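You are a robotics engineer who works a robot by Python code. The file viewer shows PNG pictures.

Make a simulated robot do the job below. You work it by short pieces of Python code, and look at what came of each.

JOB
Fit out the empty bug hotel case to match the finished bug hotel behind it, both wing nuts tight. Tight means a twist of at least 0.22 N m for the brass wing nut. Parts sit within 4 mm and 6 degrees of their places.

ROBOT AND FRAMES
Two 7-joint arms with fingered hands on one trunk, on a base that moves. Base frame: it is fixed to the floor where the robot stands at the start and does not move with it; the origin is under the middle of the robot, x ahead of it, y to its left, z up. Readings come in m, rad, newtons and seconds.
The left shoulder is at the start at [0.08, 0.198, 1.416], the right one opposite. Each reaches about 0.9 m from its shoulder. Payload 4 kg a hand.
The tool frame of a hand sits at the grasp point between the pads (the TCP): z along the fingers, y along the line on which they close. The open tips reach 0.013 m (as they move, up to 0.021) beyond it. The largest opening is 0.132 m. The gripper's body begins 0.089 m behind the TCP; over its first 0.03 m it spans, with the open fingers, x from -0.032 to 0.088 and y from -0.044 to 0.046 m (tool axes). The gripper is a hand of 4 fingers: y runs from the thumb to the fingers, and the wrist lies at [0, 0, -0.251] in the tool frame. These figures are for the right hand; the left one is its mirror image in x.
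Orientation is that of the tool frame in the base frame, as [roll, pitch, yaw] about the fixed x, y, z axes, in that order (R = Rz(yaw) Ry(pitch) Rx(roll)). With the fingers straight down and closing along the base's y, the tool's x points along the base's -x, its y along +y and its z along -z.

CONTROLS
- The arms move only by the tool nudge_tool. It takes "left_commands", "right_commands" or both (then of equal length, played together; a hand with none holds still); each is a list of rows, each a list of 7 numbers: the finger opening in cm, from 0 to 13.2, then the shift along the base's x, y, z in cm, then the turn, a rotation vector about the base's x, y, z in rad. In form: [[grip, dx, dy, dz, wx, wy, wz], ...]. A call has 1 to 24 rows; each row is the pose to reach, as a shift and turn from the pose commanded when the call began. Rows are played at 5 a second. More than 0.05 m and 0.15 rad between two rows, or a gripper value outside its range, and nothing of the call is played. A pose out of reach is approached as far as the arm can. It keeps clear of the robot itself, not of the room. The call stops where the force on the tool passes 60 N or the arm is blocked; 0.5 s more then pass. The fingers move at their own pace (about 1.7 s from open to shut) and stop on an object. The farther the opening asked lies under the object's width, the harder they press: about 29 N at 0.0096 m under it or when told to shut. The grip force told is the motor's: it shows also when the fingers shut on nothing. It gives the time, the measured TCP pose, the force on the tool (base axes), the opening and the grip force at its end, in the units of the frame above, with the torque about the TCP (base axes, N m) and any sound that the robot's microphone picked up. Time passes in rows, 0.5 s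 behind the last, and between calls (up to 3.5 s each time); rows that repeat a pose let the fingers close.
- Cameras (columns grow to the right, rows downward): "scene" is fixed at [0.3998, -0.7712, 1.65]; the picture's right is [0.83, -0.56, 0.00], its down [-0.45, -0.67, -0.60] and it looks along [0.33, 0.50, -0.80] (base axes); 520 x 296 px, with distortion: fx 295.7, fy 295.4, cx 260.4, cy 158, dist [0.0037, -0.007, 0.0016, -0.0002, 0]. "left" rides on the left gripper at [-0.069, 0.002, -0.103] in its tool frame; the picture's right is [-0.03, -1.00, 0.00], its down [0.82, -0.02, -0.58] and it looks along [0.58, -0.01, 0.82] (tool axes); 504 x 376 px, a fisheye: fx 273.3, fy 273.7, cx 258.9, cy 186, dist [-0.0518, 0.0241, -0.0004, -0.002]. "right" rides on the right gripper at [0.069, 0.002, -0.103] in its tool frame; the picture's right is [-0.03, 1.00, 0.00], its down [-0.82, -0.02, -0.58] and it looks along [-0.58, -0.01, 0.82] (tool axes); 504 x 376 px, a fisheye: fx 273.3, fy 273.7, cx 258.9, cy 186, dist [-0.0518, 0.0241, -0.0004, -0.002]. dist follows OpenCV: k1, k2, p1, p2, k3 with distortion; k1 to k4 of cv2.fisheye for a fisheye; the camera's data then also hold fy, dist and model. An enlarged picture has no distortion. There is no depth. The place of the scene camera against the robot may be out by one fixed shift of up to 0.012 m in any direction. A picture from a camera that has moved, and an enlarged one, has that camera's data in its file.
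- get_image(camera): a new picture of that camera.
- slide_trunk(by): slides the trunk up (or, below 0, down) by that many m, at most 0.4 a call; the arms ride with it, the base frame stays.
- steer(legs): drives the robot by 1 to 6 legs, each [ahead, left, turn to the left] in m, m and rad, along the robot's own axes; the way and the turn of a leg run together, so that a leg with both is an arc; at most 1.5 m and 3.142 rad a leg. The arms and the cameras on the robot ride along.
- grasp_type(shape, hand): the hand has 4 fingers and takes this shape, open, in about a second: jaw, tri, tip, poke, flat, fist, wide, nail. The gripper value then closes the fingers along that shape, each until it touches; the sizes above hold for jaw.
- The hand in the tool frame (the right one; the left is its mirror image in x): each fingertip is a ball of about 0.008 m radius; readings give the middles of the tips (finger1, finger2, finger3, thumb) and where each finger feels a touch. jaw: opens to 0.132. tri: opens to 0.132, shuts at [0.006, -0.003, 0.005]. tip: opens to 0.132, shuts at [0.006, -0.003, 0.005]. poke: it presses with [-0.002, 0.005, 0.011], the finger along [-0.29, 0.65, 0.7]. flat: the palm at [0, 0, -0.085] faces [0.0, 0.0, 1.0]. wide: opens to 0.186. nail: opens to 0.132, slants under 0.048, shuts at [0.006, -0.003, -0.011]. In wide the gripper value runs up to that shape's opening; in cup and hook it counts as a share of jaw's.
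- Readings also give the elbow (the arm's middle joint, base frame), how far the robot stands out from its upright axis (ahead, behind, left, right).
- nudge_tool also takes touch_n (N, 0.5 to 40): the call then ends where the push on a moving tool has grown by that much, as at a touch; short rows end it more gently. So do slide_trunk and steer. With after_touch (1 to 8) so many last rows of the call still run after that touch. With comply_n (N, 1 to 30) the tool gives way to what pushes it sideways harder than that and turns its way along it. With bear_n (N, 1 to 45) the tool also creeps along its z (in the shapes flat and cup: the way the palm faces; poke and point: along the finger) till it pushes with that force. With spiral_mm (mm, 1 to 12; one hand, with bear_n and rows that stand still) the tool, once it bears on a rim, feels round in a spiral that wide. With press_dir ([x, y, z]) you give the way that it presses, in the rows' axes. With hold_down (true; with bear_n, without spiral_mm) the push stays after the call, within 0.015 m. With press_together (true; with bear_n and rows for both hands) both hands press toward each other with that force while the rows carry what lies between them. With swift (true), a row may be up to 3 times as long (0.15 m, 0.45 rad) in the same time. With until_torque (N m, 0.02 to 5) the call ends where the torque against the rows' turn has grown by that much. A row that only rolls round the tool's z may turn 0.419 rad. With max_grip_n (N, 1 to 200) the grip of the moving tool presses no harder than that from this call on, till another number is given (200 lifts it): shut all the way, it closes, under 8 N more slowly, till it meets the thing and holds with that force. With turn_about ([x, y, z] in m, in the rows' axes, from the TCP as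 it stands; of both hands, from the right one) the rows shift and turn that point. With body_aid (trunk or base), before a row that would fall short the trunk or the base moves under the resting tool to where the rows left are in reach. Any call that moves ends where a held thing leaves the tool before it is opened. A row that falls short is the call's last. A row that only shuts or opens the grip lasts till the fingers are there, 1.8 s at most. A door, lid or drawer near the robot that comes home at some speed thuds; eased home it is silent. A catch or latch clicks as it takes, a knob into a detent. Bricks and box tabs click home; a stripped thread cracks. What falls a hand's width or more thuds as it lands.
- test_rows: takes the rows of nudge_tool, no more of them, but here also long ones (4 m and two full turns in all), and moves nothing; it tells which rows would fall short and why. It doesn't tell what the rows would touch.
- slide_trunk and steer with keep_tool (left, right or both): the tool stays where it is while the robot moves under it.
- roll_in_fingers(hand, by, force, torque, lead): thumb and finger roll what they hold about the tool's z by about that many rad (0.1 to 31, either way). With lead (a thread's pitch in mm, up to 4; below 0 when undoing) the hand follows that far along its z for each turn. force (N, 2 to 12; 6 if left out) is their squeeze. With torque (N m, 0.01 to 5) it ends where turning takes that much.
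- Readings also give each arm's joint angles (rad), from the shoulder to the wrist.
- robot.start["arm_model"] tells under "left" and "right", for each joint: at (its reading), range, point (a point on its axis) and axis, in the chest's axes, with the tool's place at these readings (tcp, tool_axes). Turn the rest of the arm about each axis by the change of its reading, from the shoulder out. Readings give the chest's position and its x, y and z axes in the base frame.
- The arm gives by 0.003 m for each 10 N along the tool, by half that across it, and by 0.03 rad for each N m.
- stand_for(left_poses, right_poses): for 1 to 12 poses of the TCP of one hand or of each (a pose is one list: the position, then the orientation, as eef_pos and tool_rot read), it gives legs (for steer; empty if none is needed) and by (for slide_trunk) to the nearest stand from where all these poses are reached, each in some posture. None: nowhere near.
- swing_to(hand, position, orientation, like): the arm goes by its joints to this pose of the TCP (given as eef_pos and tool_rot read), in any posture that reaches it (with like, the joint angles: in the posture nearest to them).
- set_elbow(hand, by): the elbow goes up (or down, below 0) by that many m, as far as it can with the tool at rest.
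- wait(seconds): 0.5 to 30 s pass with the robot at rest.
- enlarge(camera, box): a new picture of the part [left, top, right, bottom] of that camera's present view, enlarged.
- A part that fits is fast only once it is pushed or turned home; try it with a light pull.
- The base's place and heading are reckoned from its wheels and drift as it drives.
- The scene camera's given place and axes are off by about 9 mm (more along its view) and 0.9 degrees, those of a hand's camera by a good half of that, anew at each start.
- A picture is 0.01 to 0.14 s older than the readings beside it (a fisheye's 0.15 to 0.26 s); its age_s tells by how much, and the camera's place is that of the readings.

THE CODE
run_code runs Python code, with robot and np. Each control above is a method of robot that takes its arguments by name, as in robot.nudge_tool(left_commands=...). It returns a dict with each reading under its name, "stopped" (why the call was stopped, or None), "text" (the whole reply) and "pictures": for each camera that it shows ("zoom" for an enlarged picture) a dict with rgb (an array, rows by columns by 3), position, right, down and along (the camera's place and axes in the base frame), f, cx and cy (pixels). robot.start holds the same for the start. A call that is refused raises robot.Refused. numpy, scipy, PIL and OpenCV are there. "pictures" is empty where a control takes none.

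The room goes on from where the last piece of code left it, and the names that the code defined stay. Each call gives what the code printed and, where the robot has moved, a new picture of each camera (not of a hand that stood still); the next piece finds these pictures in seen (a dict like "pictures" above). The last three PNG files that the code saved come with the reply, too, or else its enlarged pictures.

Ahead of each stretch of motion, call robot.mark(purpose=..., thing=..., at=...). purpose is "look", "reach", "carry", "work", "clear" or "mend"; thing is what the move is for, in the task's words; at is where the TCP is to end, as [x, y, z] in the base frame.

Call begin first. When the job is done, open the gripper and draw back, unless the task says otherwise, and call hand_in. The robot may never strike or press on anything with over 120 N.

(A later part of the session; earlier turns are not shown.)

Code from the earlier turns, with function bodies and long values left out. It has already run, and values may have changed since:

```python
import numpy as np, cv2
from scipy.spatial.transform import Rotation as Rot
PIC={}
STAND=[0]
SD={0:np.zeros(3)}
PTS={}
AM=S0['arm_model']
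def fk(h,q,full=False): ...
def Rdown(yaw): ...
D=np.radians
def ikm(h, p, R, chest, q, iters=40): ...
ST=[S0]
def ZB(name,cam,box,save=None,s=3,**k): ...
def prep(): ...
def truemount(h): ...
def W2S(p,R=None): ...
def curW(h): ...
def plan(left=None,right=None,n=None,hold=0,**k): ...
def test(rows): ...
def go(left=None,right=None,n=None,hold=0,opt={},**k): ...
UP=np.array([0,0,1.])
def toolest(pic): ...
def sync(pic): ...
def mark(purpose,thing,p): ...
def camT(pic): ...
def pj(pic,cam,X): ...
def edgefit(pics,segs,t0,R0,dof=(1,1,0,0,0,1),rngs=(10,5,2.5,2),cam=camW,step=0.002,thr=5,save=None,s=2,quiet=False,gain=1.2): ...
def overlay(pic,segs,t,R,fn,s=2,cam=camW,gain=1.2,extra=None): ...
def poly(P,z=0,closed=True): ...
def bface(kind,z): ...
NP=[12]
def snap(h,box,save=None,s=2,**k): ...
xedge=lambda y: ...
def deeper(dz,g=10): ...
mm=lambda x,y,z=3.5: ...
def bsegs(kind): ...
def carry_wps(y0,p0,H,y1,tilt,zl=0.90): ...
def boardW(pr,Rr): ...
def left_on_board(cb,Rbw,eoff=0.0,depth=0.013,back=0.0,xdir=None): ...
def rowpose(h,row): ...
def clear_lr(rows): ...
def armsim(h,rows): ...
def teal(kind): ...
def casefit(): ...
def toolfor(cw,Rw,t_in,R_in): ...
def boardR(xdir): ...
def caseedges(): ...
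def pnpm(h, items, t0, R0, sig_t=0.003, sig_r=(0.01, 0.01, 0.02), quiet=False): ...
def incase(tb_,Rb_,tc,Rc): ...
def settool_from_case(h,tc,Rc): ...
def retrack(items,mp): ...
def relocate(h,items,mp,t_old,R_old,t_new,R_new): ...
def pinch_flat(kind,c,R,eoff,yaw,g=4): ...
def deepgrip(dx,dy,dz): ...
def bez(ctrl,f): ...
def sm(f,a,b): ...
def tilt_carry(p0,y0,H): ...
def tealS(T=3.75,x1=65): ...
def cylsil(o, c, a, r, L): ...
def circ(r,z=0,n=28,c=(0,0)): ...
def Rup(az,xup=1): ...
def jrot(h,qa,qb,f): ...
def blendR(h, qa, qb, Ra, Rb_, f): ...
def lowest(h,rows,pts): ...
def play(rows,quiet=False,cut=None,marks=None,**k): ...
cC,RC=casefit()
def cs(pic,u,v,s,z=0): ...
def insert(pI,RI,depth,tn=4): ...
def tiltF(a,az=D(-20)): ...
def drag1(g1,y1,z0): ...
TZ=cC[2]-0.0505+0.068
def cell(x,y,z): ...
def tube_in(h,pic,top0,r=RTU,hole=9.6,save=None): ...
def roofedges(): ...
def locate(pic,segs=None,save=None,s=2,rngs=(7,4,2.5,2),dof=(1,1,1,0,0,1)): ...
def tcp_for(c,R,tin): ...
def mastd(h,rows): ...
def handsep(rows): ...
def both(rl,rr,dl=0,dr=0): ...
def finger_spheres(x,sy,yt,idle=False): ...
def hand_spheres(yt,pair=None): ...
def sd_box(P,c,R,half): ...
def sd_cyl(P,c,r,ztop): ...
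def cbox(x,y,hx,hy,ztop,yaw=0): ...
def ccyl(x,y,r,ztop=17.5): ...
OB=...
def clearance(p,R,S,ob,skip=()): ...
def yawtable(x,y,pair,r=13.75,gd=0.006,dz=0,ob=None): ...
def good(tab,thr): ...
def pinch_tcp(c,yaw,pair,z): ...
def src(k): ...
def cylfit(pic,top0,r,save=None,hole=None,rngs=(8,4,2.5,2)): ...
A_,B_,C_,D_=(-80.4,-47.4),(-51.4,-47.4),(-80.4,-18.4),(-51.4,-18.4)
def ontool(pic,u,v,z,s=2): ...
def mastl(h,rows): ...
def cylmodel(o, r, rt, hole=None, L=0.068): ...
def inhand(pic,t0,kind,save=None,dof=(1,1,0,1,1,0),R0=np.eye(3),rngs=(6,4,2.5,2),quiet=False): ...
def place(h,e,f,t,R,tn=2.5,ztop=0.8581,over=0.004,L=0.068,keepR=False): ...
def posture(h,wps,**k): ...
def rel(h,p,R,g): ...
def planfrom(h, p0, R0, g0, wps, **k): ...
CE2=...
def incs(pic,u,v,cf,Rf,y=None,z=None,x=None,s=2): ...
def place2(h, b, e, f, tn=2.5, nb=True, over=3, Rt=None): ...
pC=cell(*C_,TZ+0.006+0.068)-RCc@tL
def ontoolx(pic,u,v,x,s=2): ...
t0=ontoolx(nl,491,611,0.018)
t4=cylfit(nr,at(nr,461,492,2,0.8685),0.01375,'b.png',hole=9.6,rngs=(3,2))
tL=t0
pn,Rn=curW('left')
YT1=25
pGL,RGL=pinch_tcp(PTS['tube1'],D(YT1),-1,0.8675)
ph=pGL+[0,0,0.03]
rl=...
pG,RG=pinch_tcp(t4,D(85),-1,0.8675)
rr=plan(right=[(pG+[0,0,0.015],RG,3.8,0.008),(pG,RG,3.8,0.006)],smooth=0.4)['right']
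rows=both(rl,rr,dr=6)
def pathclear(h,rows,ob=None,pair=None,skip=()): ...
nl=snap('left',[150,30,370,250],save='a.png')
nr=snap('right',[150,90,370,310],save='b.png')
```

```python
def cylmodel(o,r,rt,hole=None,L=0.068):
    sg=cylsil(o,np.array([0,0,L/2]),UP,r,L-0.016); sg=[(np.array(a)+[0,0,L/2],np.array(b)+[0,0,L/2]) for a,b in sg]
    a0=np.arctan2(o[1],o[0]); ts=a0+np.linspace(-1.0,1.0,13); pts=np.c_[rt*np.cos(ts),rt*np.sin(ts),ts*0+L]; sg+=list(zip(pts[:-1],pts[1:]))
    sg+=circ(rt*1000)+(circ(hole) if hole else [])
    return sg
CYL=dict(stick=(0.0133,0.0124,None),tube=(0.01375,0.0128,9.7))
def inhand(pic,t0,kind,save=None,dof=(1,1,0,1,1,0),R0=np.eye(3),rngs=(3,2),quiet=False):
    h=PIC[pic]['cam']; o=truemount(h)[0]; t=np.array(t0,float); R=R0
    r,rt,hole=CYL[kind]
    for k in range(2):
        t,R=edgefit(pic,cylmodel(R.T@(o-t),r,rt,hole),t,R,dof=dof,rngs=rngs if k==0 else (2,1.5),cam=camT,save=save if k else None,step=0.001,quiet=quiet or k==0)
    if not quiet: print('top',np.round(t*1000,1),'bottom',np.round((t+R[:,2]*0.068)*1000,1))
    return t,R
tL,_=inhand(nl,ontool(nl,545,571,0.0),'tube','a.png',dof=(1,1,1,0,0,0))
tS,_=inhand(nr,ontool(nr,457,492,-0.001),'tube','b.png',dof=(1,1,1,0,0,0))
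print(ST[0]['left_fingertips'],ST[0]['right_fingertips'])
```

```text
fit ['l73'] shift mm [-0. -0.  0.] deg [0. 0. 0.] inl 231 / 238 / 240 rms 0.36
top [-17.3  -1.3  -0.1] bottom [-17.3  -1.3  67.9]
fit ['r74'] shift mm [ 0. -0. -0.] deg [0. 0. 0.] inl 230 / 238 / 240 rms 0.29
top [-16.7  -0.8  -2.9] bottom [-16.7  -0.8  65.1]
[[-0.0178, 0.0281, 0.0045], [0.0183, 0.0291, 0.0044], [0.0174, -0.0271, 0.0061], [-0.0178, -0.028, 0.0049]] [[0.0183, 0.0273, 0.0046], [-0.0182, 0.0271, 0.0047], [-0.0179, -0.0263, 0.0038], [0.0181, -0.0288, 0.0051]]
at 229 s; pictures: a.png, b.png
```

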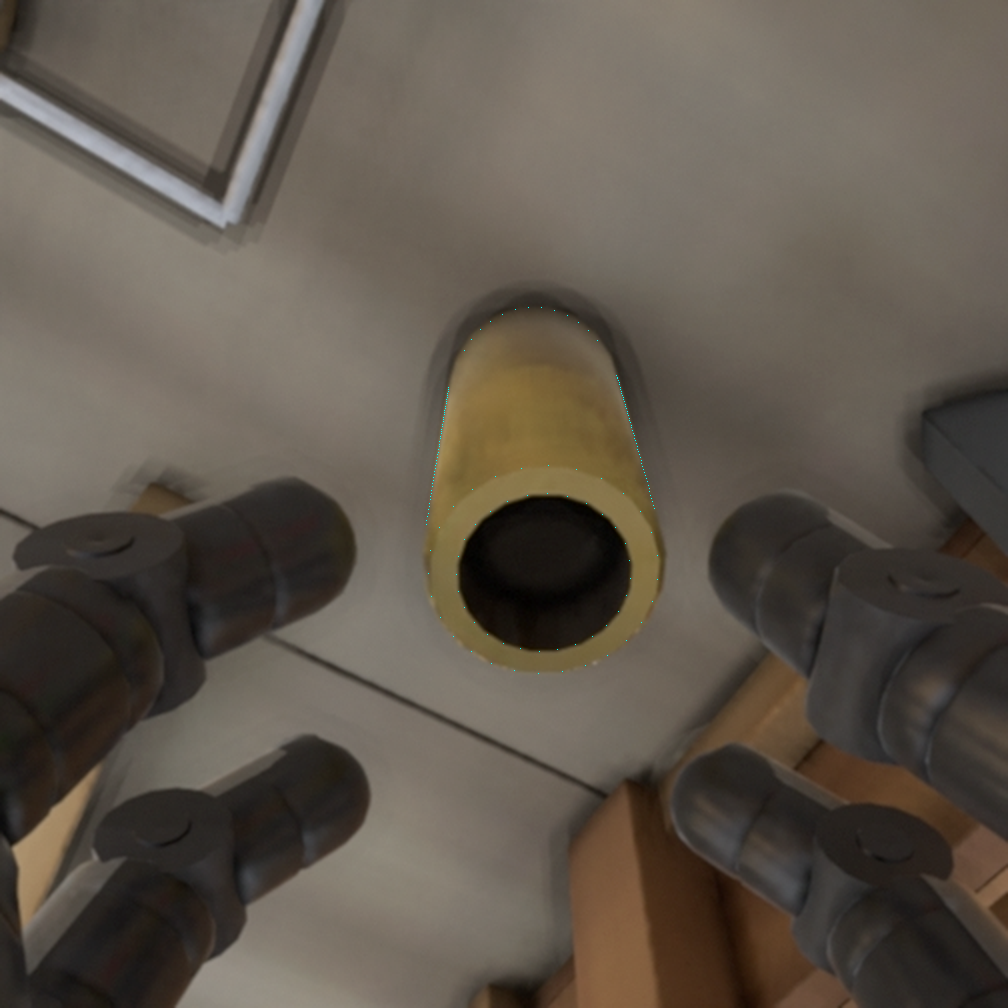

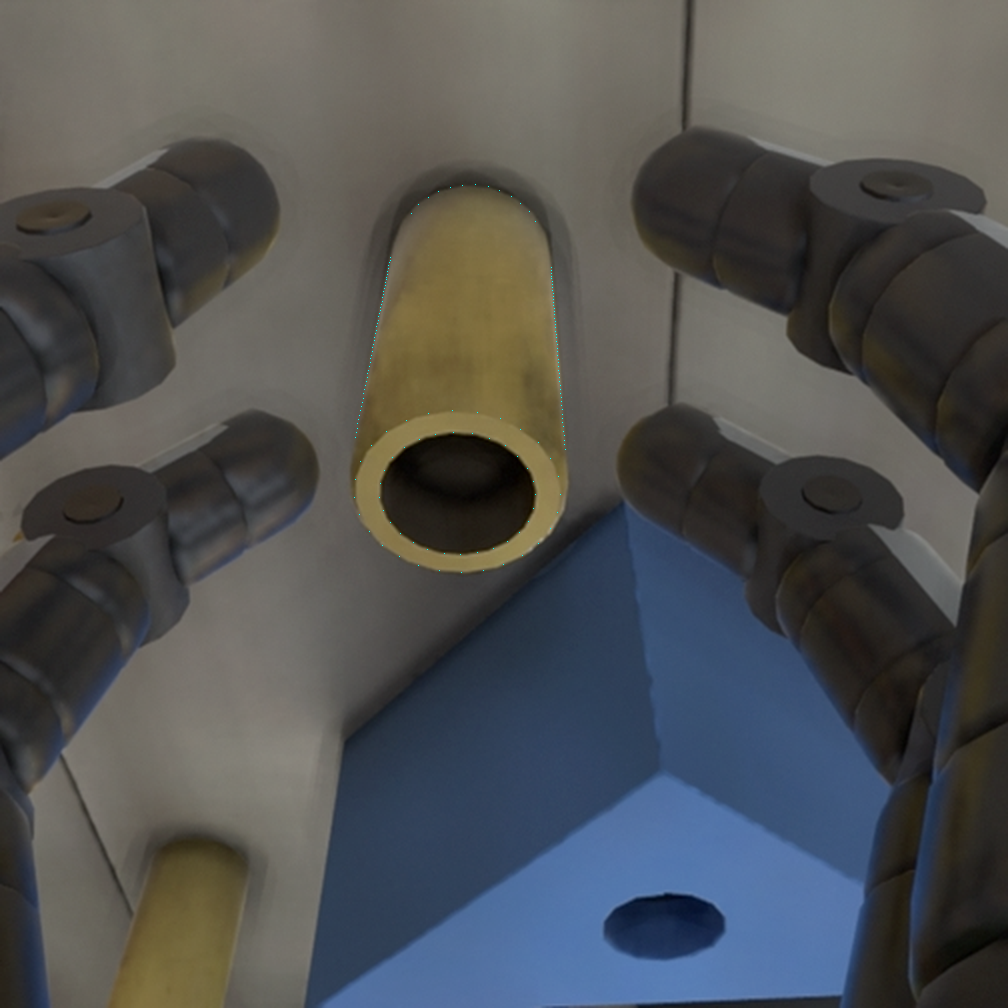

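```python
pl,Rl=curW('left'); pl2=pl+Rl@[0.0006,-0.0013,0.0007]
pr,Rr=curW('right'); pr2=pr+Rr@[0.0006,-0.0008,-0.0004]
mark('reach','yellow tube',pl2)
r=play({'left':[rel('left',pl2,Rl,3.0)]+[rel('left',pl2,Rl,1.0)]*3,'right':[rel('right',pr2,Rr,3.0)]+[rel('right',pr2,Rr,1.0)]*3},max_grip_n=9)
print(r['left_touch'],r['right_touch'])
pl,Rl=curW('left'); tL=np.array([-0.018,0,-0.0008]); R1=Rdown(D(YT1)); p1=cell(51.4,47.4,TZ+0.005+0.068)-R1@tL
rows=plan(left=[(pl+[0,0,0.01],Rl,1.0,0.008),(pl+[0,0,0.07],Rl,1.0,0.025),(pl+[-0.005,-0.03,0.09],Rl,1.0,0.025),(p1+[0.003,0.02,0.007],R1,1.0,0.025),(p1,R1,1.0,0.015)],smooth=0.6)
print(test(rows))
if sum(x is not None for x in r['left_touch'])==2:
    mark('carry','yellow tube',p1-[0,0,0.073]); r=play(rows)
    nl=snap('left',[110,20,420,330],save='a.png'); print(locate(nl,CE2,save='b.png'))
    tL,RL=inhand(nl,tL,'tube','c.png',dof=(1,1,1,1,1,0))
```

```text
left meas-cmd mm [-1.2  0.8  1.1] deg [-0.03 -0.14  0.23]
right meas-cmd mm [-0.9 -1.2  0. ] deg [ 0.11 -0.1  -0.19]
t 234.3 stopped: None
left [ 0.7878 -0.015   0.8679] rpy [-179.9    0.1 -154.6] F [0.4, -0.7, 0.5] T [-0.01, -0.01, -0.03] w 0.02 gf 8.9 q [-0.03 -0.39  0.94  1.09  2.48  2.   -1.76]
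right [ 0.895  -0.499   0.8679] rpy [-179.9    0.1  -95.1] F [-0.2, 0.5, -1.2] T [0.02, -0.03, 0.0] w 0.0221 gf 9.6 q [ 0.21  0.32  0.24  1.08  2.47  2.02 -0.79]
["left joints allow a turn about the tool's z of: [1.222, -4.887]", "right joints allow a turn about the tool's z of: [3.665, -2.269]", 'stops so far: 1']
[[-0.0188, 0.0141, 0.005], None, None, [-0.0173, -0.0125, 0.0052]] [None, [-0.0196, 0.014, 0.0047], [-0.0199, -0.0149, 0.0047], None]
every row is in reach
left fingertips at the last pose, as now bent (base frame): [[0.768, -0.095, 0.945], [0.741, -0.122, 0.949], [0.747, -0.133, 0.949], [0.784, -0.129, 0.945]]
left meas-cmd mm [-1.7  1.1  0.5] deg [ 0.21 -0.09  0.23]
t 236.8 stopped: None
left [ 0.7604 -0.1207  0.9483] rpy [ 179.9    0.2 -154.6] F [0.0, -0.1, -0.2] T [0.01, -0.02, 0.0] w 0.0199 gf 9.2 q [-0.33 -0.49  1.14  1.19  2.28  2.33 -1.66]
["left joints allow a turn about the tool's z of: [1.396, -5.061]", 'stops so far: 1']
fit ['l75'] shift mm [-0.77 -3.98 -1.48] deg [0.   0.   0.11] inl 485 / 638 / 1300 rms 0.46
(array([ 0.7579, -0.1162,  0.9502]), array([[-0.9053, -0.4248,  0.0018],
       [-0.4248,  0.9053,  0.0028],
       [-0.0028,  0.0018, -1.    ]]))
fit ['l75'] shift mm [0.01 0.   0.01] deg [ 0. -0.  0.] inl 222 / 226 / 240 rms 0.27
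top [-18.5   0.6  -1.3] bottom [-18.7   0.5  66.7]
at 237 s; pictures: scene, right, left, a.png, b.png, c.png
```

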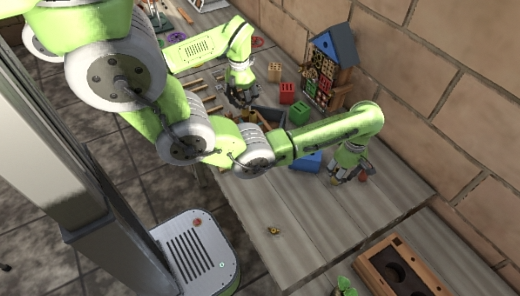

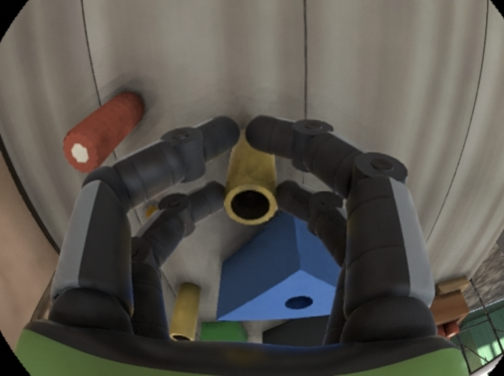

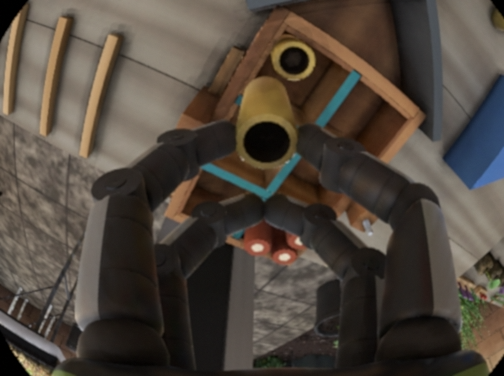

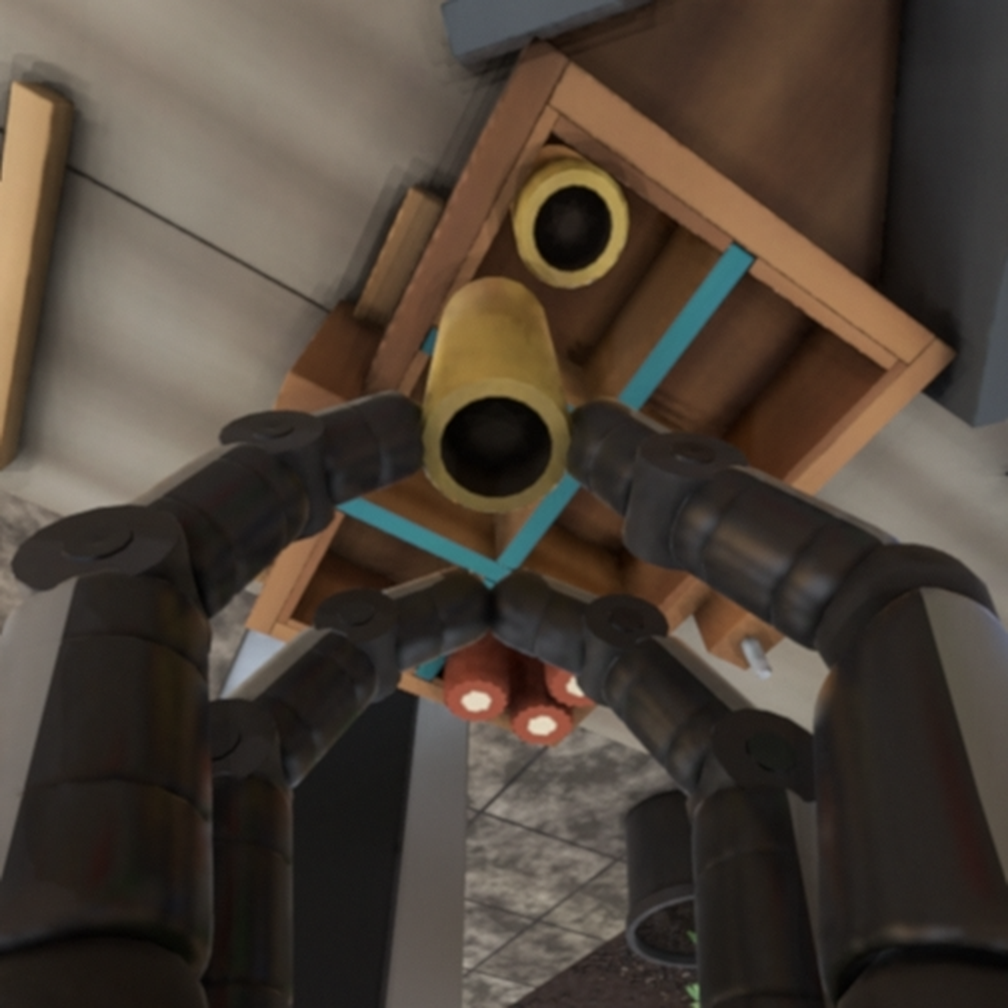

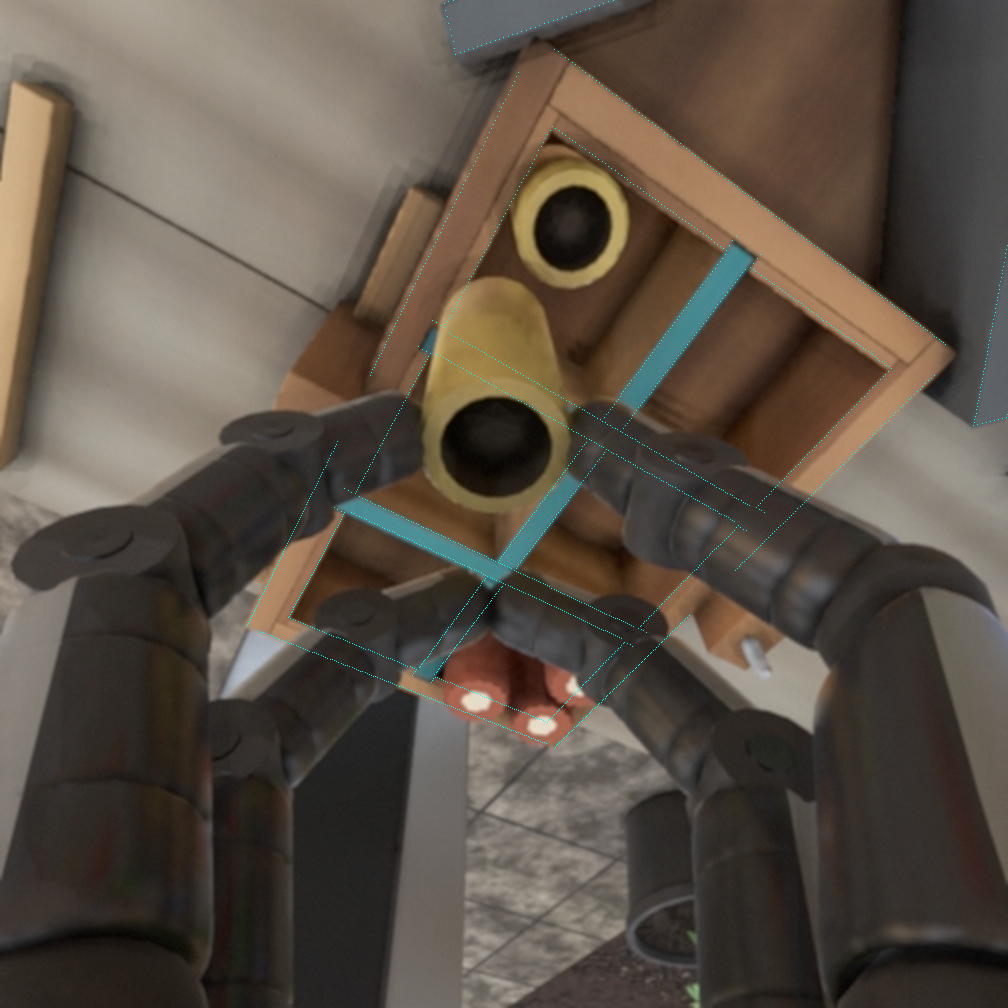

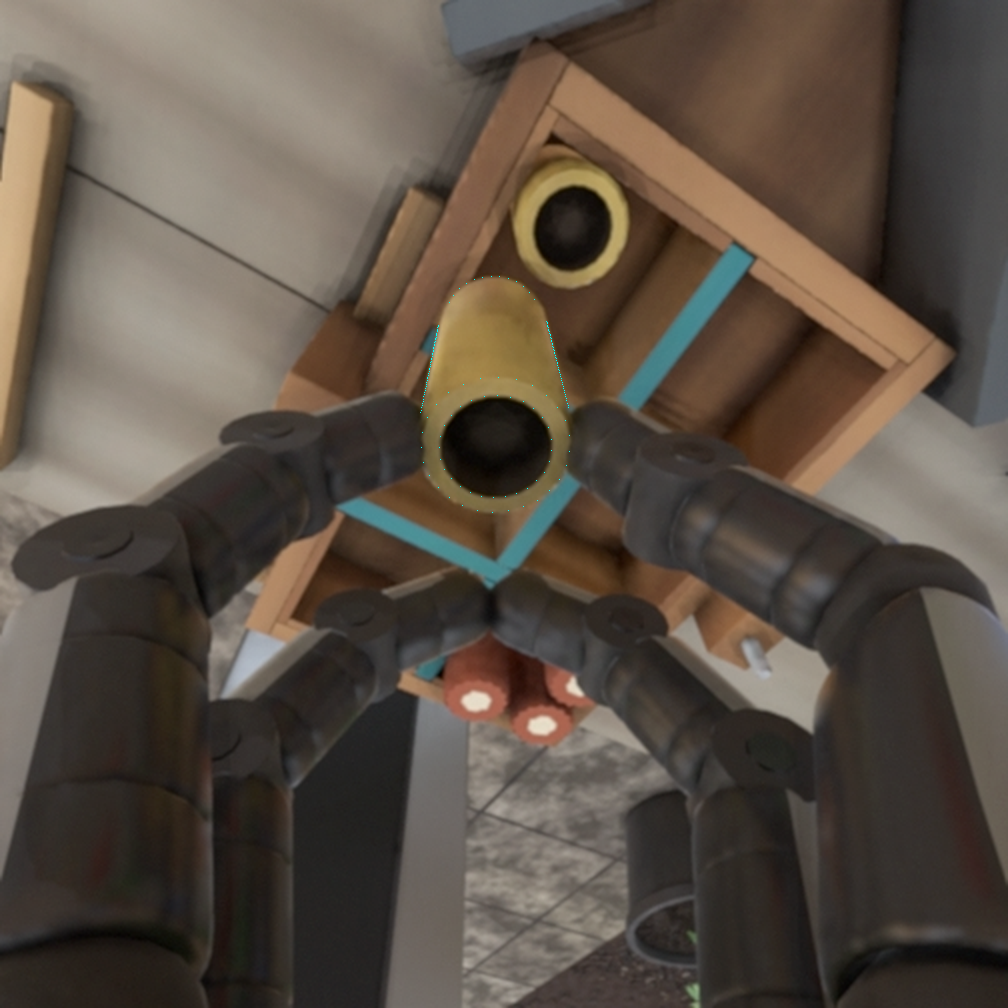

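```python
pn,Rn=curW('left'); b=RC.T@(pn+Rn@(tL+RL[:,2]*0.068)-cC)*1000; print(np.round(b,1), np.round(RC.T@Rn@RL[:,2],4))
cf,Rf=edgefit(nl,CE2,cC,RC,dof=(1,1,1,0,0,1),rngs=(7,4,2.5,2),step=0.001); t3=incs(nl,573,228,cf,Rf,z=17.5); print('t3',t3)
c6,R6=edgefit(nl,CE2,cf,Rf,dof=(1,1,1,1,1,1),rngs=(2.5,2),step=0.001)
pt,Rt=toolest(nl); print(np.round(R6.T@(pt+Rt@(tL+RL[:,2]*0.068)-c6)*1000,1),incs(nl,573,228,c6,R6,z=17.5))
```

```text
[50.7 53.4 25.4] [ 0.0054  0.0036 -1.    ]
fit ['l75'] shift mm [-0.76 -3.98 -1.47] deg [0.   0.   0.12] inl 963 / 1289 / 2618 rms 0.45
t3 [79.8 47.4 17.5]
fit ['l75'] shift mm [ 0.02 -0.01  0.09] deg [ 0.34 -0.12  0.02] inl 961 / 1291 / 2618 rms 0.44
[50.7 53.5 24.9] [79.8 47.6 17.5]
at 237 s; pictures: none, as the robot has not moved
```

```python
pn,Rn=curW('left'); ax=Rn@RL[:,2]; Rt=Rot.from_rotvec(np.cross(ax,-UP)*0.5).as_matrix()@Rn
mark('carry','yellow tube',p1-[0,0,0.073])
r=place2('left',(50.7,53.4,25.2),(51.3,46.9),(51.2,47.6),Rt=Rt)
nl=snap('left',[110,20,420,330],save='a.png'); pn,Rn=locate(nl,CE2); tL,RL=inhand(nl,tL,'tube',dof=(1,1,1,0,0,0),R0=RL); print(np.round(RC.T@(pn+Rn@tL-cC)*1000,1))
```

```text
left meas-cmd mm [ 0.7 -5.1  3.8] deg [-0.05 -0.18  0.09]
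t 241.3 stopped: stopped in row 19 (left hand): the force on the tool changed by as much as was asked; the commanded pose now lies on the row's line, as far along as the tool got
left [ 0.7622 -0.1276  0.8754] rpy [-180.     0.1 -154.6] F [-0.7, 0.3, 1.9] T [0.03, 0.0, 0.02] w 0.0199 gf 9.1 q [-0.35 -0.39  0.9   1.17  2.44  2.06 -1.48]
["left joints allow a turn about the tool's z of: [1.571, -4.538]", 'stops so far: 1', "stopped in row 19 (left hand): the force on the tool changed by as much as was asked; the commanded pose now lies on the row's line, as far along as the tool got"]
fit ['l76'] shift mm [-0.18  0.43  1.02] deg [ 0.    0.   -0.02] inl 460 / 620 / 1300 rms 0.55
fit ['l76'] shift mm [ 0.01 -0.    0.02] deg [0. 0. 0.] inl 189 / 198 / 240 rms 0.35
top [-18.5   0.7  -1.8] bottom [-18.8   0.6  66.2]
[51.8 42.5 18.7]
at 241 s; pictures: scene, left, a.png
```

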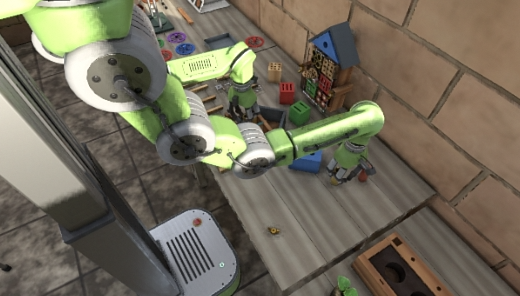

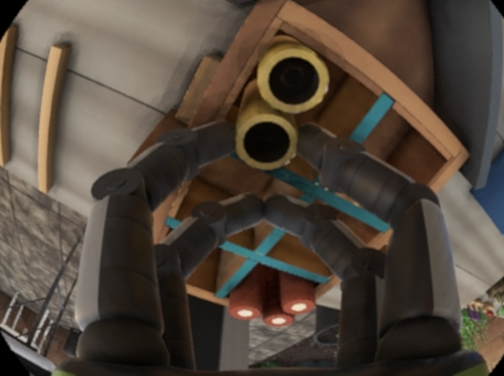

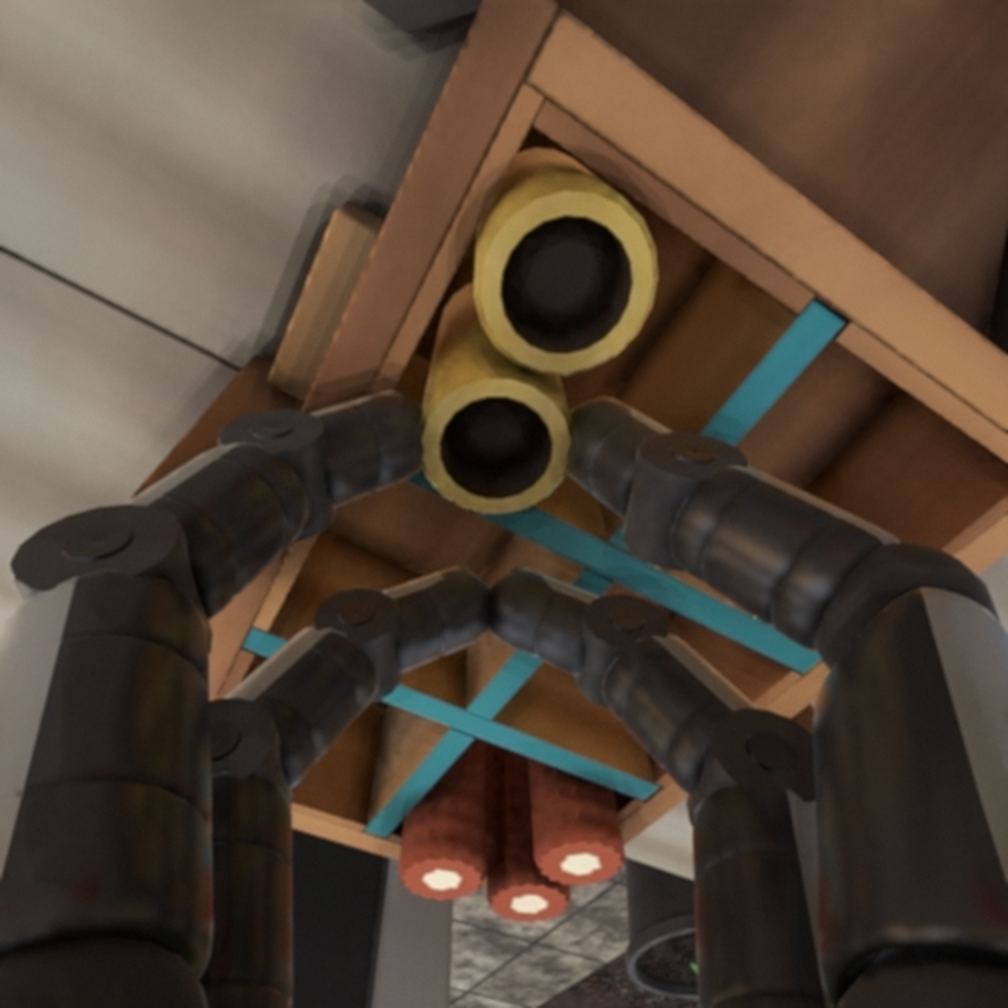

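```python
print({k:PIC[k]['p'].get('age_s') for k in ('l75','l76','l69','r64','r59')})
nl=snap('left',[110,20,420,330]); pn,Rn=locate(nl,CE2); tL,RL=inhand(nl,tL,'tube',dof=(1,1,1,1,1,0),R0=RL); print(np.round(RC.T@(pn+Rn@tL-cC)*1000,1),np.round(RC.T@(pn+Rn@(tL+RL[:,2]*.068)-cC)*1000,1))
cf,Rf=edgefit(nl,CE2,cC,RC,dof=(1,1,1,0,0,1),rngs=(7,4,2.5,2),step=0.001); print('t3',incs(nl,566,283,cf,Rf,z=17.5),'sticks',incs(nl,441,878,cf,Rf,z=17.5),incs(nl,529,903,cf,Rf,z=17.5),incs(nl,579,863,cf,Rf,z=17.5))
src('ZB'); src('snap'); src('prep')
```

```text
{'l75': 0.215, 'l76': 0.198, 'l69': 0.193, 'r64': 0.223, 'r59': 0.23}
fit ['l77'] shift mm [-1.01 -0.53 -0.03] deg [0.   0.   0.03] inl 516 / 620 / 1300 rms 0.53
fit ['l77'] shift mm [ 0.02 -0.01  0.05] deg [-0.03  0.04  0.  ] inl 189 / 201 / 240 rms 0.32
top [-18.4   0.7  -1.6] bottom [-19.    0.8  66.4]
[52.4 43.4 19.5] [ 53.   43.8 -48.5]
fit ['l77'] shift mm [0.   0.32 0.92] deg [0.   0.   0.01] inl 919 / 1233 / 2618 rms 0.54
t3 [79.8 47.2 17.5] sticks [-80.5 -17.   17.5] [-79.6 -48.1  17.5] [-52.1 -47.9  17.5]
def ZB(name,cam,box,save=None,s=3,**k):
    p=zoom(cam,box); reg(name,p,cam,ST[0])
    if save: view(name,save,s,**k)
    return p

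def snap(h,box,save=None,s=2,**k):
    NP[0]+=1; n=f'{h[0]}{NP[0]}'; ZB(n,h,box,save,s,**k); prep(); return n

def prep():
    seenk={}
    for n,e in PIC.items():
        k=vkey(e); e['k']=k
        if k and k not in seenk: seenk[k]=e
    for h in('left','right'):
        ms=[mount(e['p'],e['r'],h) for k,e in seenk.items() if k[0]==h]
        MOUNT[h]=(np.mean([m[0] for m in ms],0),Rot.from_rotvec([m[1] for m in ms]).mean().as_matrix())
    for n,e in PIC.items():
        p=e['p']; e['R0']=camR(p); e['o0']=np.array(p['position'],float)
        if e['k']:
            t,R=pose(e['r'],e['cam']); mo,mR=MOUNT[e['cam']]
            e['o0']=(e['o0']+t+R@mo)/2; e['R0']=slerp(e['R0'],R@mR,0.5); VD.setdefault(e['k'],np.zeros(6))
at 243 s; pictures: 331_zoom.png
```

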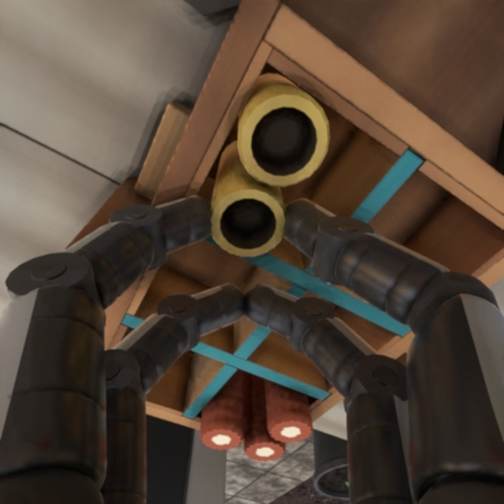

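```python
pn,Rn=curW('left'); d=RC@[-0.0009,0.0045,0]
mark('mend','yellow tube',pn+d)
r=go(left=[(pn+d*0.3+[0,0,0.0015],Rn,None,0.002),(pn+d+[0,0,0.0012],Rn,None,0.002),(pn+d+[0,0,-0.0005],Rn,None,0.002)],smooth=0)
import time
def snap(h,box,save=None,s=2,wait=0.0,**k):
    if wait: time.sleep(wait)
    NP[0]+=1; n=f'{h[0]}{NP[0]}'; ZB(n,h,box,save,s,**k); prep(); return n
nl=snap('left',[110,20,420,330],save='a.png',wait=0.8); pn,Rn=locate(nl,CE2); tL,RL=inhand(nl,tL,'tube',dof=(1,1,1,1,1,0),R0=RL); print(np.round(RC.T@(pn+Rn@tL-cC)*1000,1),np.round(RC.T@(pn+Rn@(tL+RL[:,2]*.068)-cC)*1000,1))
```

```text
left meas-cmd mm [-2.1  0.6 -0.1] deg [0.   0.03 0.07]
t 244.3 stopped: None
left [ 0.76   -0.1216  0.8754] rpy [-180.     0.1 -154.6] F [-0.7, 0.1, 2.1] T [0.01, 0.02, 0.0] w 0.0199 gf 9.1 q [-0.34 -0.4   0.91  1.18  2.44  2.06 -1.49]
["left joints allow a turn about the tool's z of: [1.571, -4.538]", 'stops so far: 1']
fit ['l78'] shift mm [-0.03  1.11  1.28] deg [0. 0. 0.] inl 422 / 623 / 1300 rms 0.51
fit ['l78'] shift mm [-0.    0.01  0.  ] deg [0.13 0.03 0.  ] inl 160 / 178 / 240 rms 0.38
top [-18.4   0.6  -1.5] bottom [-19.    1.3  66.5]
[50.  47.  17.9] [ 50.3  48.  -50.1]
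at 245 s; pictures: scene, left, a.png
```

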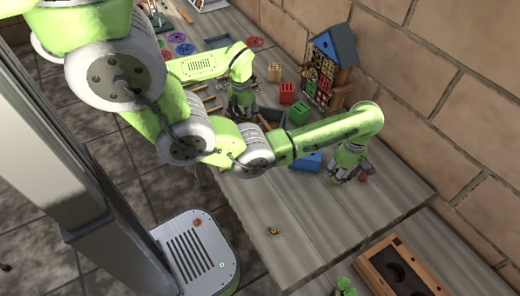

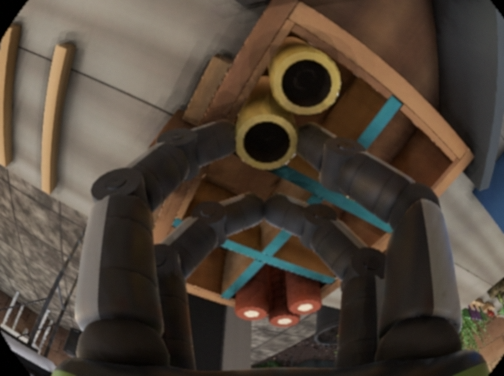

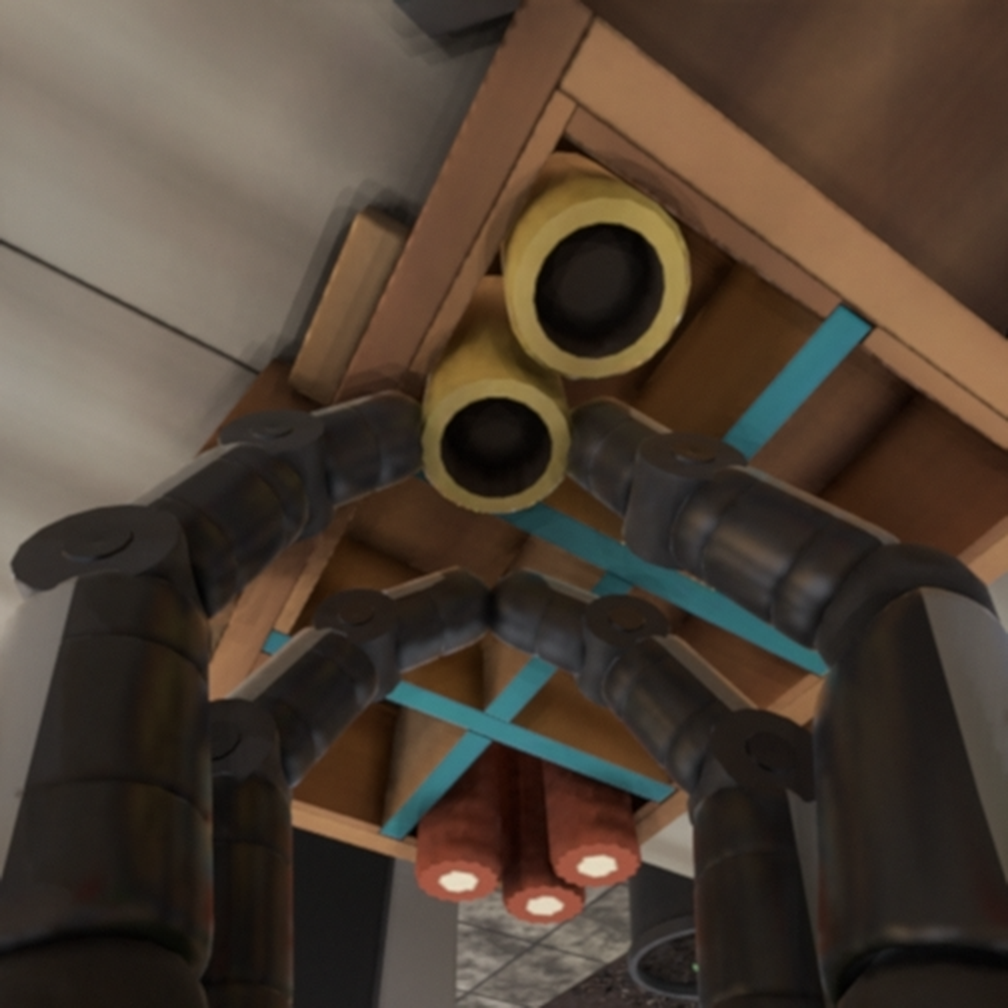

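```python
for k in PTS:
    if any(k.startswith(s) for s in('gr','red','blk','log','g','hk','hot','wn','knob','nut','mesh','m')): print(k,np.round(PTS[k],4))
print(list(PTS.keys()))
print([k for k in PIC if PIC[k]['cam']=='scene'])
print(ST[0]['text'])
```

```text
gablehole [ 0.8696 -0.3758  0.868 ]
gA [ 0.7989 -0.3475  0.8681]
gB [ 0.8695 -0.4197  0.8676]
gC [ 0.9414 -0.3503  0.8679]
gAbot [ 0.7991 -0.3475  0.8014]
nut1 [ 0.6219 -0.5085  0.8104]
nut2 [ 0.9822 -0.4196  0.8114]
gNl [ 0.6262 -0.1477  0.8581]
gNr [ 0.6259 -0.1564  0.8581]
gFl [ 0.8161 -0.159   0.8582]
gFr [ 0.8155 -0.1681  0.8582]
gL1a [ 0.6873 -0.0932  0.8582]
gL1b [ 0.6963 -0.0943  0.858 ]
gL2a [ 0.7531 -0.0977  0.858 ]
gL2b [ 0.7621 -0.0982  0.8581]
gR1a [ 0.68   -0.2176  0.858 ]
gR1b [ 0.6889 -0.2177  0.8581]
gR2a [ 0.7458 -0.2212  0.8579]
gR2b [ 0.7546 -0.2219  0.8579]
gr1 [ 0.998  -0.1526  0.8677]
gr2 [ 1.0037 -0.2078  0.8673]
gr3 [ 0.9487 -0.2128  0.8672]
gr4 [ 0.9432 -0.1584  0.868 ]
red4 [ 0.9625 -0.0697  0.8678]
red3 [ 1.0075 -0.1013  0.8675]
red1 [ 0.9945 -0.0239  0.8674]
red2 [ 1.0396 -0.0562  0.8678]
blk1 [1.035  0.1119 0.8678]
blk2 [1.0789 0.0768 0.8677]
blk3 [1.0448 0.035  0.8673]
blk4 [1.0007 0.0695 0.8679]
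log [ 1.125  -0.0447  0.8682]
hknob [ 1.0262 -0.1762  0.9602]
['case_nr', 'case_fr', 'studR', 'stick2', 'stick3', 'tube3', 'tube4', 'gablehole', 'gA', 'gB', 'gC', 'gAbot', 'd1a', 'd1b', 'd1c', 'd1d', 'nut1', 'roofapex', 'La', 'Lb', 'Lc', 'Ld', 'Ls1a', 'Ls1b', 'Ls2a', 'Ls2b', 'd1sa', 'd1sb', 'd2a', 'd2c', 'd2d', 'd2sa', 'd2sb', 'stick4', 'nut2', 'roofR', 'case_nl', 'gNl', 'gNr', 'gFl', 'gFr', 'gL1a', 'gL1b', 'gL2a', 'gL2b', 'gR1a', 'gR1b', 'gR2a', 'gR2b', 'in_nl', 'in_nr', 'in_fr', 'in_fl', 'case_fl', 'studL', 'd2b', 'tube2', 'tube1', 'gr1', 'gr2', 'gr3', 'gr4', 'red4', 'red3', 'L2s1a', 'L2s2a', 'red1', 'red2', 'blk1', 'blk2', 'blk3', 'blk4', 'log', 'hnutL', 'hknob', 'stick1']
['zA', 'zB', 'zC', 'zD', 'zE', 'zG', 'zH', 'sLong', 'sD1', 'sD2', 'sGable', 'sCase', 'sMesh', 'sBlk', 'sHotel', 'sHotelLo', 'sHotelHi', 'sStick1', 'sGreen', 'sNut2', 'sLong2', 'sN', 'sM', 'sEdge', 'sC2', 'sT3', 'sC3', 'sD1b', 'sC4']
clock: 244.3
left_eef_pos: [0.76, -0.1216, 0.8754]
left_tool_rot: [-3.141, 0.002, -2.699]
left_force: [-0.7, 0.1, 2.1]
left_wrist_torque: [0.01, 0.02, 0.0]
left_gripper_width: 0.0199
left_gripper_force: 9.1
left_shape: jaw
left_fingertips: [[-0.0187, 0.02, 0.005], [0.0177, 0.0069, 0.0012], [0.0178, -0.0063, 0.0005], [-0.018, -0.0186, 0.0046]]
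left_touch: [[-0.0189, 0.0136, 0.0052], -, -, [-0.0186, -0.0136, 0.005]]
left_joint angles: [-0.335, -0.4, 0.906, 1.175, 2.445, 2.061, -1.489]
left_elbow: [0.4675, -0.0188, 1.1306]
right_eef_pos: [0.895, -0.4992, 0.8679]
right_tool_rot: [-3.14, 0.002, -1.659]
right_force: [-0.2, 0.3, -0.6]
right_wrist_torque: [0.01, -0.02, 0.02]
right_gripper_width: 0.0221
right_gripper_force: 9.0
right_shape: jaw
right_fingertips: [[0.0175, 0.0071, -0.0001], [-0.0183, 0.0193, 0.0049], [-0.0175, -0.019, 0.0049], [0.018, -0.0117, 0.0003]]
right_touch: [-, [-0.0191, 0.014, 0.005], [-0.0203, -0.014, 0.0055], -]
right_joint angles: [0.208, 0.323, 0.243, 1.082, 2.473, 2.016, -0.789]
right_elbow: [0.5919, -0.4372, 1.135]
left joints allow a turn about the tool's z of: [1.571, -4.538]
trunk travel left (down, up): [-0.825, 0.015]
robot x, y, heading: [0.3411, -0.201, -0.004]
stands out: [0.614, 0.275, 0.288, 0.392]
chest position: [0.3442, -0.2029, 1.416]
chest axes: [[1.0, 0.0014, -0.0021], [-0.0014, 1.0, 0.0005], [0.0021, -0.0005, 1.0]]
stops so far: 1
at 245 s; pictures: none, as the robot has not moved
```

```python
def P6(p,R):
    p,R=W2S(p,R); return list(map(float,p))+list(map(float,Rot.from_matrix(R).as_euler('xyz')))
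ctr=lambda k: np.mean([PTS[f'{k}{i}'] for i in(1,2,3,4)],0)
cG,cRd,cBk=ctr('gr'),ctr('red'),ctr('blk'); print(cG,cRd,cBk)
Lp=[P6(cBk,Rdown(D(51))),P6(cell(65.9,-32.9,0.95),Rdown(D(86.5))),P6(PTS['log'],Rdown(D(86.5))),P6(cell(0,32.9,0.95),Rdown(D(86.5))),P6(cell(-65.9,32.9,0.95),Rdown(D(86.5)))]
Rp=[P6(*pinch_tcp(PTS['stick4'],D(40),1,0.8675)),P6(*pinch_tcp(cell(*D_,0),D(40),1,0.95)),P6(*pinch_tcp(PTS['tube2'],D(40),-1,0.8675))]
for a,b in((Lp,Rp),(Lp[:2],Rp),(Lp[2:4],None)):
    try:
        o=robot.stand_for(left_poses=a,right_poses=b) if b else robot.stand_for(left_poses=a); print(o['text'] if 'text' in o else o)
    except Exception as e: print(e)
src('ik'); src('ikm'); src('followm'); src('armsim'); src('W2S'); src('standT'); print(SD,STAND)
```

```text
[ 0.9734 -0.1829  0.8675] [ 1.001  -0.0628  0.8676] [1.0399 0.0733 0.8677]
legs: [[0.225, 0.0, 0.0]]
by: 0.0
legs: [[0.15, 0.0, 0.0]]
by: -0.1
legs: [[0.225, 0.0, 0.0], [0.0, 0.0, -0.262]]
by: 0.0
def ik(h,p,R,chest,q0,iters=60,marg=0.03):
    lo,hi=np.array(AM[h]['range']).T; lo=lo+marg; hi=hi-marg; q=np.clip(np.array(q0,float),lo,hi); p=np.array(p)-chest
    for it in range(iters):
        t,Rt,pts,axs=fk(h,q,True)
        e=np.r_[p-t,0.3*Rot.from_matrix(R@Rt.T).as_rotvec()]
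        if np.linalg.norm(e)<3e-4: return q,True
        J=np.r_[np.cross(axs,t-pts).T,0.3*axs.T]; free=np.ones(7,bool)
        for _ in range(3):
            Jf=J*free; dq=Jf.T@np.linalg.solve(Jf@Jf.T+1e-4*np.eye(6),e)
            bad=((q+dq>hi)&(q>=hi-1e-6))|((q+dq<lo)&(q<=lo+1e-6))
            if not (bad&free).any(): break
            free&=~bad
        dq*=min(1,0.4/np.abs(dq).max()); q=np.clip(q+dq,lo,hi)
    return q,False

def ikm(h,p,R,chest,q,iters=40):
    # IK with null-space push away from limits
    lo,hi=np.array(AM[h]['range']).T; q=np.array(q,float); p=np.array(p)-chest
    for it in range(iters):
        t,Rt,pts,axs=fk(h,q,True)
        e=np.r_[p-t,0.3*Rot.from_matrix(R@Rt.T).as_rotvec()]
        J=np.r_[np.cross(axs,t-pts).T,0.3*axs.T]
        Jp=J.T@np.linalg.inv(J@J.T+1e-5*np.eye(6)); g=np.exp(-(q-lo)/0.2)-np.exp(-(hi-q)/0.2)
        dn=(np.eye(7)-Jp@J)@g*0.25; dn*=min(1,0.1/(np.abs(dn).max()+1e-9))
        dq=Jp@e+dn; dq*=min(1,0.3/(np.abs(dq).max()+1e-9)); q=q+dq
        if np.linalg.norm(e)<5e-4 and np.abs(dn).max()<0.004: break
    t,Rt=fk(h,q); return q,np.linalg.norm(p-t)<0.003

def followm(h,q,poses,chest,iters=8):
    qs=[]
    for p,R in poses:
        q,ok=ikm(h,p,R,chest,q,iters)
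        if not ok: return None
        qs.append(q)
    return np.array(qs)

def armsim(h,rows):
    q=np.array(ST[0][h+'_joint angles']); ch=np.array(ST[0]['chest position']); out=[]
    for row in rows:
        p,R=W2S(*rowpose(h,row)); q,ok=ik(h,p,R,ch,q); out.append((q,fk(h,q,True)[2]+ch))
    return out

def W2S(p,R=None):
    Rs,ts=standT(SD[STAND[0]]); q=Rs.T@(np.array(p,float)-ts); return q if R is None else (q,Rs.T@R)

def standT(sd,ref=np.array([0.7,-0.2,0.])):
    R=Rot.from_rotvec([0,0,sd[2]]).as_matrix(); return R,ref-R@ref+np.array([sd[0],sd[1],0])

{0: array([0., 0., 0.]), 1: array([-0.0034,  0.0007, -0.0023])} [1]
at 247 s; pictures: scene
```

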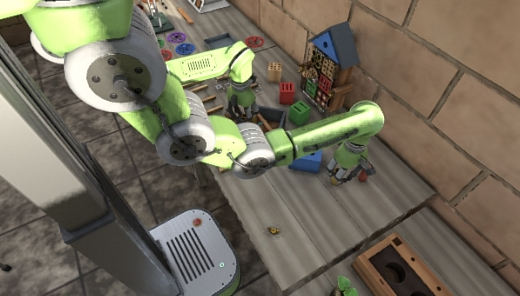

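```python
ch0=np.array(ST[0]['chest position'])
def evalpose(h,p,R,ch,q0=None):
    lo,hi=np.array(AM[h]['range']).T
    q,ok=ikm(h,p,R,ch,np.array(ST[0][h+'_joint angles']) if q0 is None else q0,60)
    e=fk(h,q,True)[2][3]
    return (round(float(np.minimum(q-lo,hi-q).min()),2) if ok else -9), round(float(np.hypot(max(0,e[0]+0.038),max(0,abs(e[1])-0.136))),3)
K={'s4':('right',)+pinch_tcp(PTS['stick4'],D(40),1,0.8675),'D':('right',)+pinch_tcp(cell(*D_,0),D(40),1,0.95),'Dlo':('right',)+pinch_tcp(cell(*D_,0),D(40),1,0.875),'t2':('right',)+pinch_tcp(PTS['tube2'],D(40),-1,0.8675),
'blk':('left',cBk,Rdown(D(51))),'blkH':('left',cBk+[0,0,0.06],Rdown(D(51))),'red':('left',cRd,Rdown(D(55))),'log':('left',PTS['log'],Rdown(D(86.5))),'logH':('left',PTS['log']+[0,0.02,0.08],Rdown(D(86.5))),'grL':('left',cG,Rdown(D(95))),'grR':('right',cG,Rdown(D(95))),'GL':('left',cell(-65.9,32.9,0.95),Rdown(D(86.5))),'GR':('right',cell(-65.9,32.9,0.95),Rdown(D(86.5))),'n1R':('right',PTS['nut1'],Rdown(D(45)))}
for dx in(0.10,0.13,0.16):
    for z in(1.416,1.37,1.33):
        ch=np.array([ch0[0]+dx,ch0[1],z]); print(dx,z,' '.join(f'{k}:{evalpose(v[0],v[1],v[2],ch)}' for k,v in K.items()))
```

```text
0.1 1.416 s4:(0.39, 0.305) D:(0.36, 0.13) Dlo:(0.54, 0.13) t2:(0.41, 0.272) blk:(0.3, 0.348) blkH:(0.42, 0.343) red:(0.35, 0.294) log:(-9, 0.398) logH:(0.27, 0.423) grL:(0.35, 0.283) grR:(0.36, 0.291) GL:(0.3, 0.143) GR:(0.37, 0.131) n1R:(0.28, 0.012)
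0.1 1.37 s4:(0.51, 0.306) D:(0.25, 0.13) Dlo:(0.42, 0.13) t2:(0.54, 0.274) blk:(0.39, 0.343) blkH:(0.5, 0.344) red:(0.44, 0.293) log:(-9, 0.432) logH:(0.38, 0.415) grL:(0.44, 0.281) grR:(0.47, 0.291) GL:(0.15, 0.14) GR:(0.27, 0.131) n1R:(0.37, 0.008)
0.1 1.33 s4:(0.47, 0.31) D:(0.15, 0.13) Dlo:(0.33, 0.13) t2:(0.45, 0.278) blk:(0.47, 0.343) blkH:(0.55, 0.346) red:(0.51, 0.294) log:(0.28, 0.421) logH:(0.47, 0.415) grL:(0.54, 0.283) grR:(0.53, 0.294) GL:(-0.01, 0.138) GR:(0.16, 0.131) n1R:(0.34, 0.008)
0.13 1.416 s4:(0.42, 0.276) D:(0.35, 0.133) Dlo:(0.54, 0.135) t2:(0.45, 0.244) blk:(0.34, 0.316) blkH:(0.45, 0.314) red:(0.38, 0.264) log:(0.15, 0.415) logH:(0.37, 0.386) grL:(0.37, 0.255) grR:(0.4, 0.264) GL:(0.27, 0.17) GR:(0.36, 0.131) n1R:(0.27, 0.024)
0.13 1.37 s4:(0.55, 0.279) D:(0.24, 0.132) Dlo:(0.42, 0.134) t2:(0.53, 0.247) blk:(0.43, 0.314) blkH:(0.53, 0.316) red:(0.46, 0.264) log:(0.29, 0.39) logH:(0.47, 0.386) grL:(0.48, 0.255) grR:(0.52, 0.265) GL:(0.13, 0.165) GR:(0.26, 0.13) n1R:(0.35, 0.021)
0.13 1.33 s4:(0.44, 0.282) D:(0.14, 0.132) Dlo:(0.33, 0.133) t2:(0.43, 0.25) blk:(0.5, 0.315) blkH:(0.48, 0.319) red:(0.55, 0.266) log:(0.38, 0.385) logH:(0.55, 0.388) grL:(0.54, 0.257) grR:(0.46, 0.269) GL:(-0.03, 0.162) GR:(0.16, 0.13) n1R:(0.3, 0.02)
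0.16 1.416 s4:(0.46, 0.248) D:(0.35, 0.14) Dlo:(0.53, 0.143) t2:(0.48, 0.216) blk:(0.37, 0.286) blkH:(0.47, 0.285) red:(0.39, 0.235) log:(0.26, 0.363) logH:(0.43, 0.356) grL:(0.4, 0.228) grR:(0.43, 0.239) GL:(0.24, 0.201) GR:(0.36, 0.133) n1R:(0.25, 0.053)
0.16 1.37 s4:(0.52, 0.251) D:(0.24, 0.138) Dlo:(0.42, 0.141) t2:(0.48, 0.22) blk:(0.45, 0.285) blkH:(0.56, 0.288) red:(0.48, 0.236) log:(0.36, 0.356) logH:(0.52, 0.357) grL:(0.5, 0.229) grR:(0.56, 0.241) GL:(0.12, 0.195) GR:(0.25, 0.132) n1R:(0.32, 0.051)
0.16 1.33 s4:(0.42, 0.254) D:(0.14, 0.137) Dlo:(0.32, 0.139) t2:(0.41, 0.222) blk:(0.52, 0.286) blkH:(0.42, 0.292) red:(0.54, 0.238) log:(0.44, 0.355) logH:(0.49, 0.36) grL:(0.49, 0.232) grR:(0.44, 0.244) GL:(-0.04, 0.191) GR:(0.15, 0.131) n1R:(0.27, 0.05)
at 247 s; pictures: none, as the robot has not moved
```

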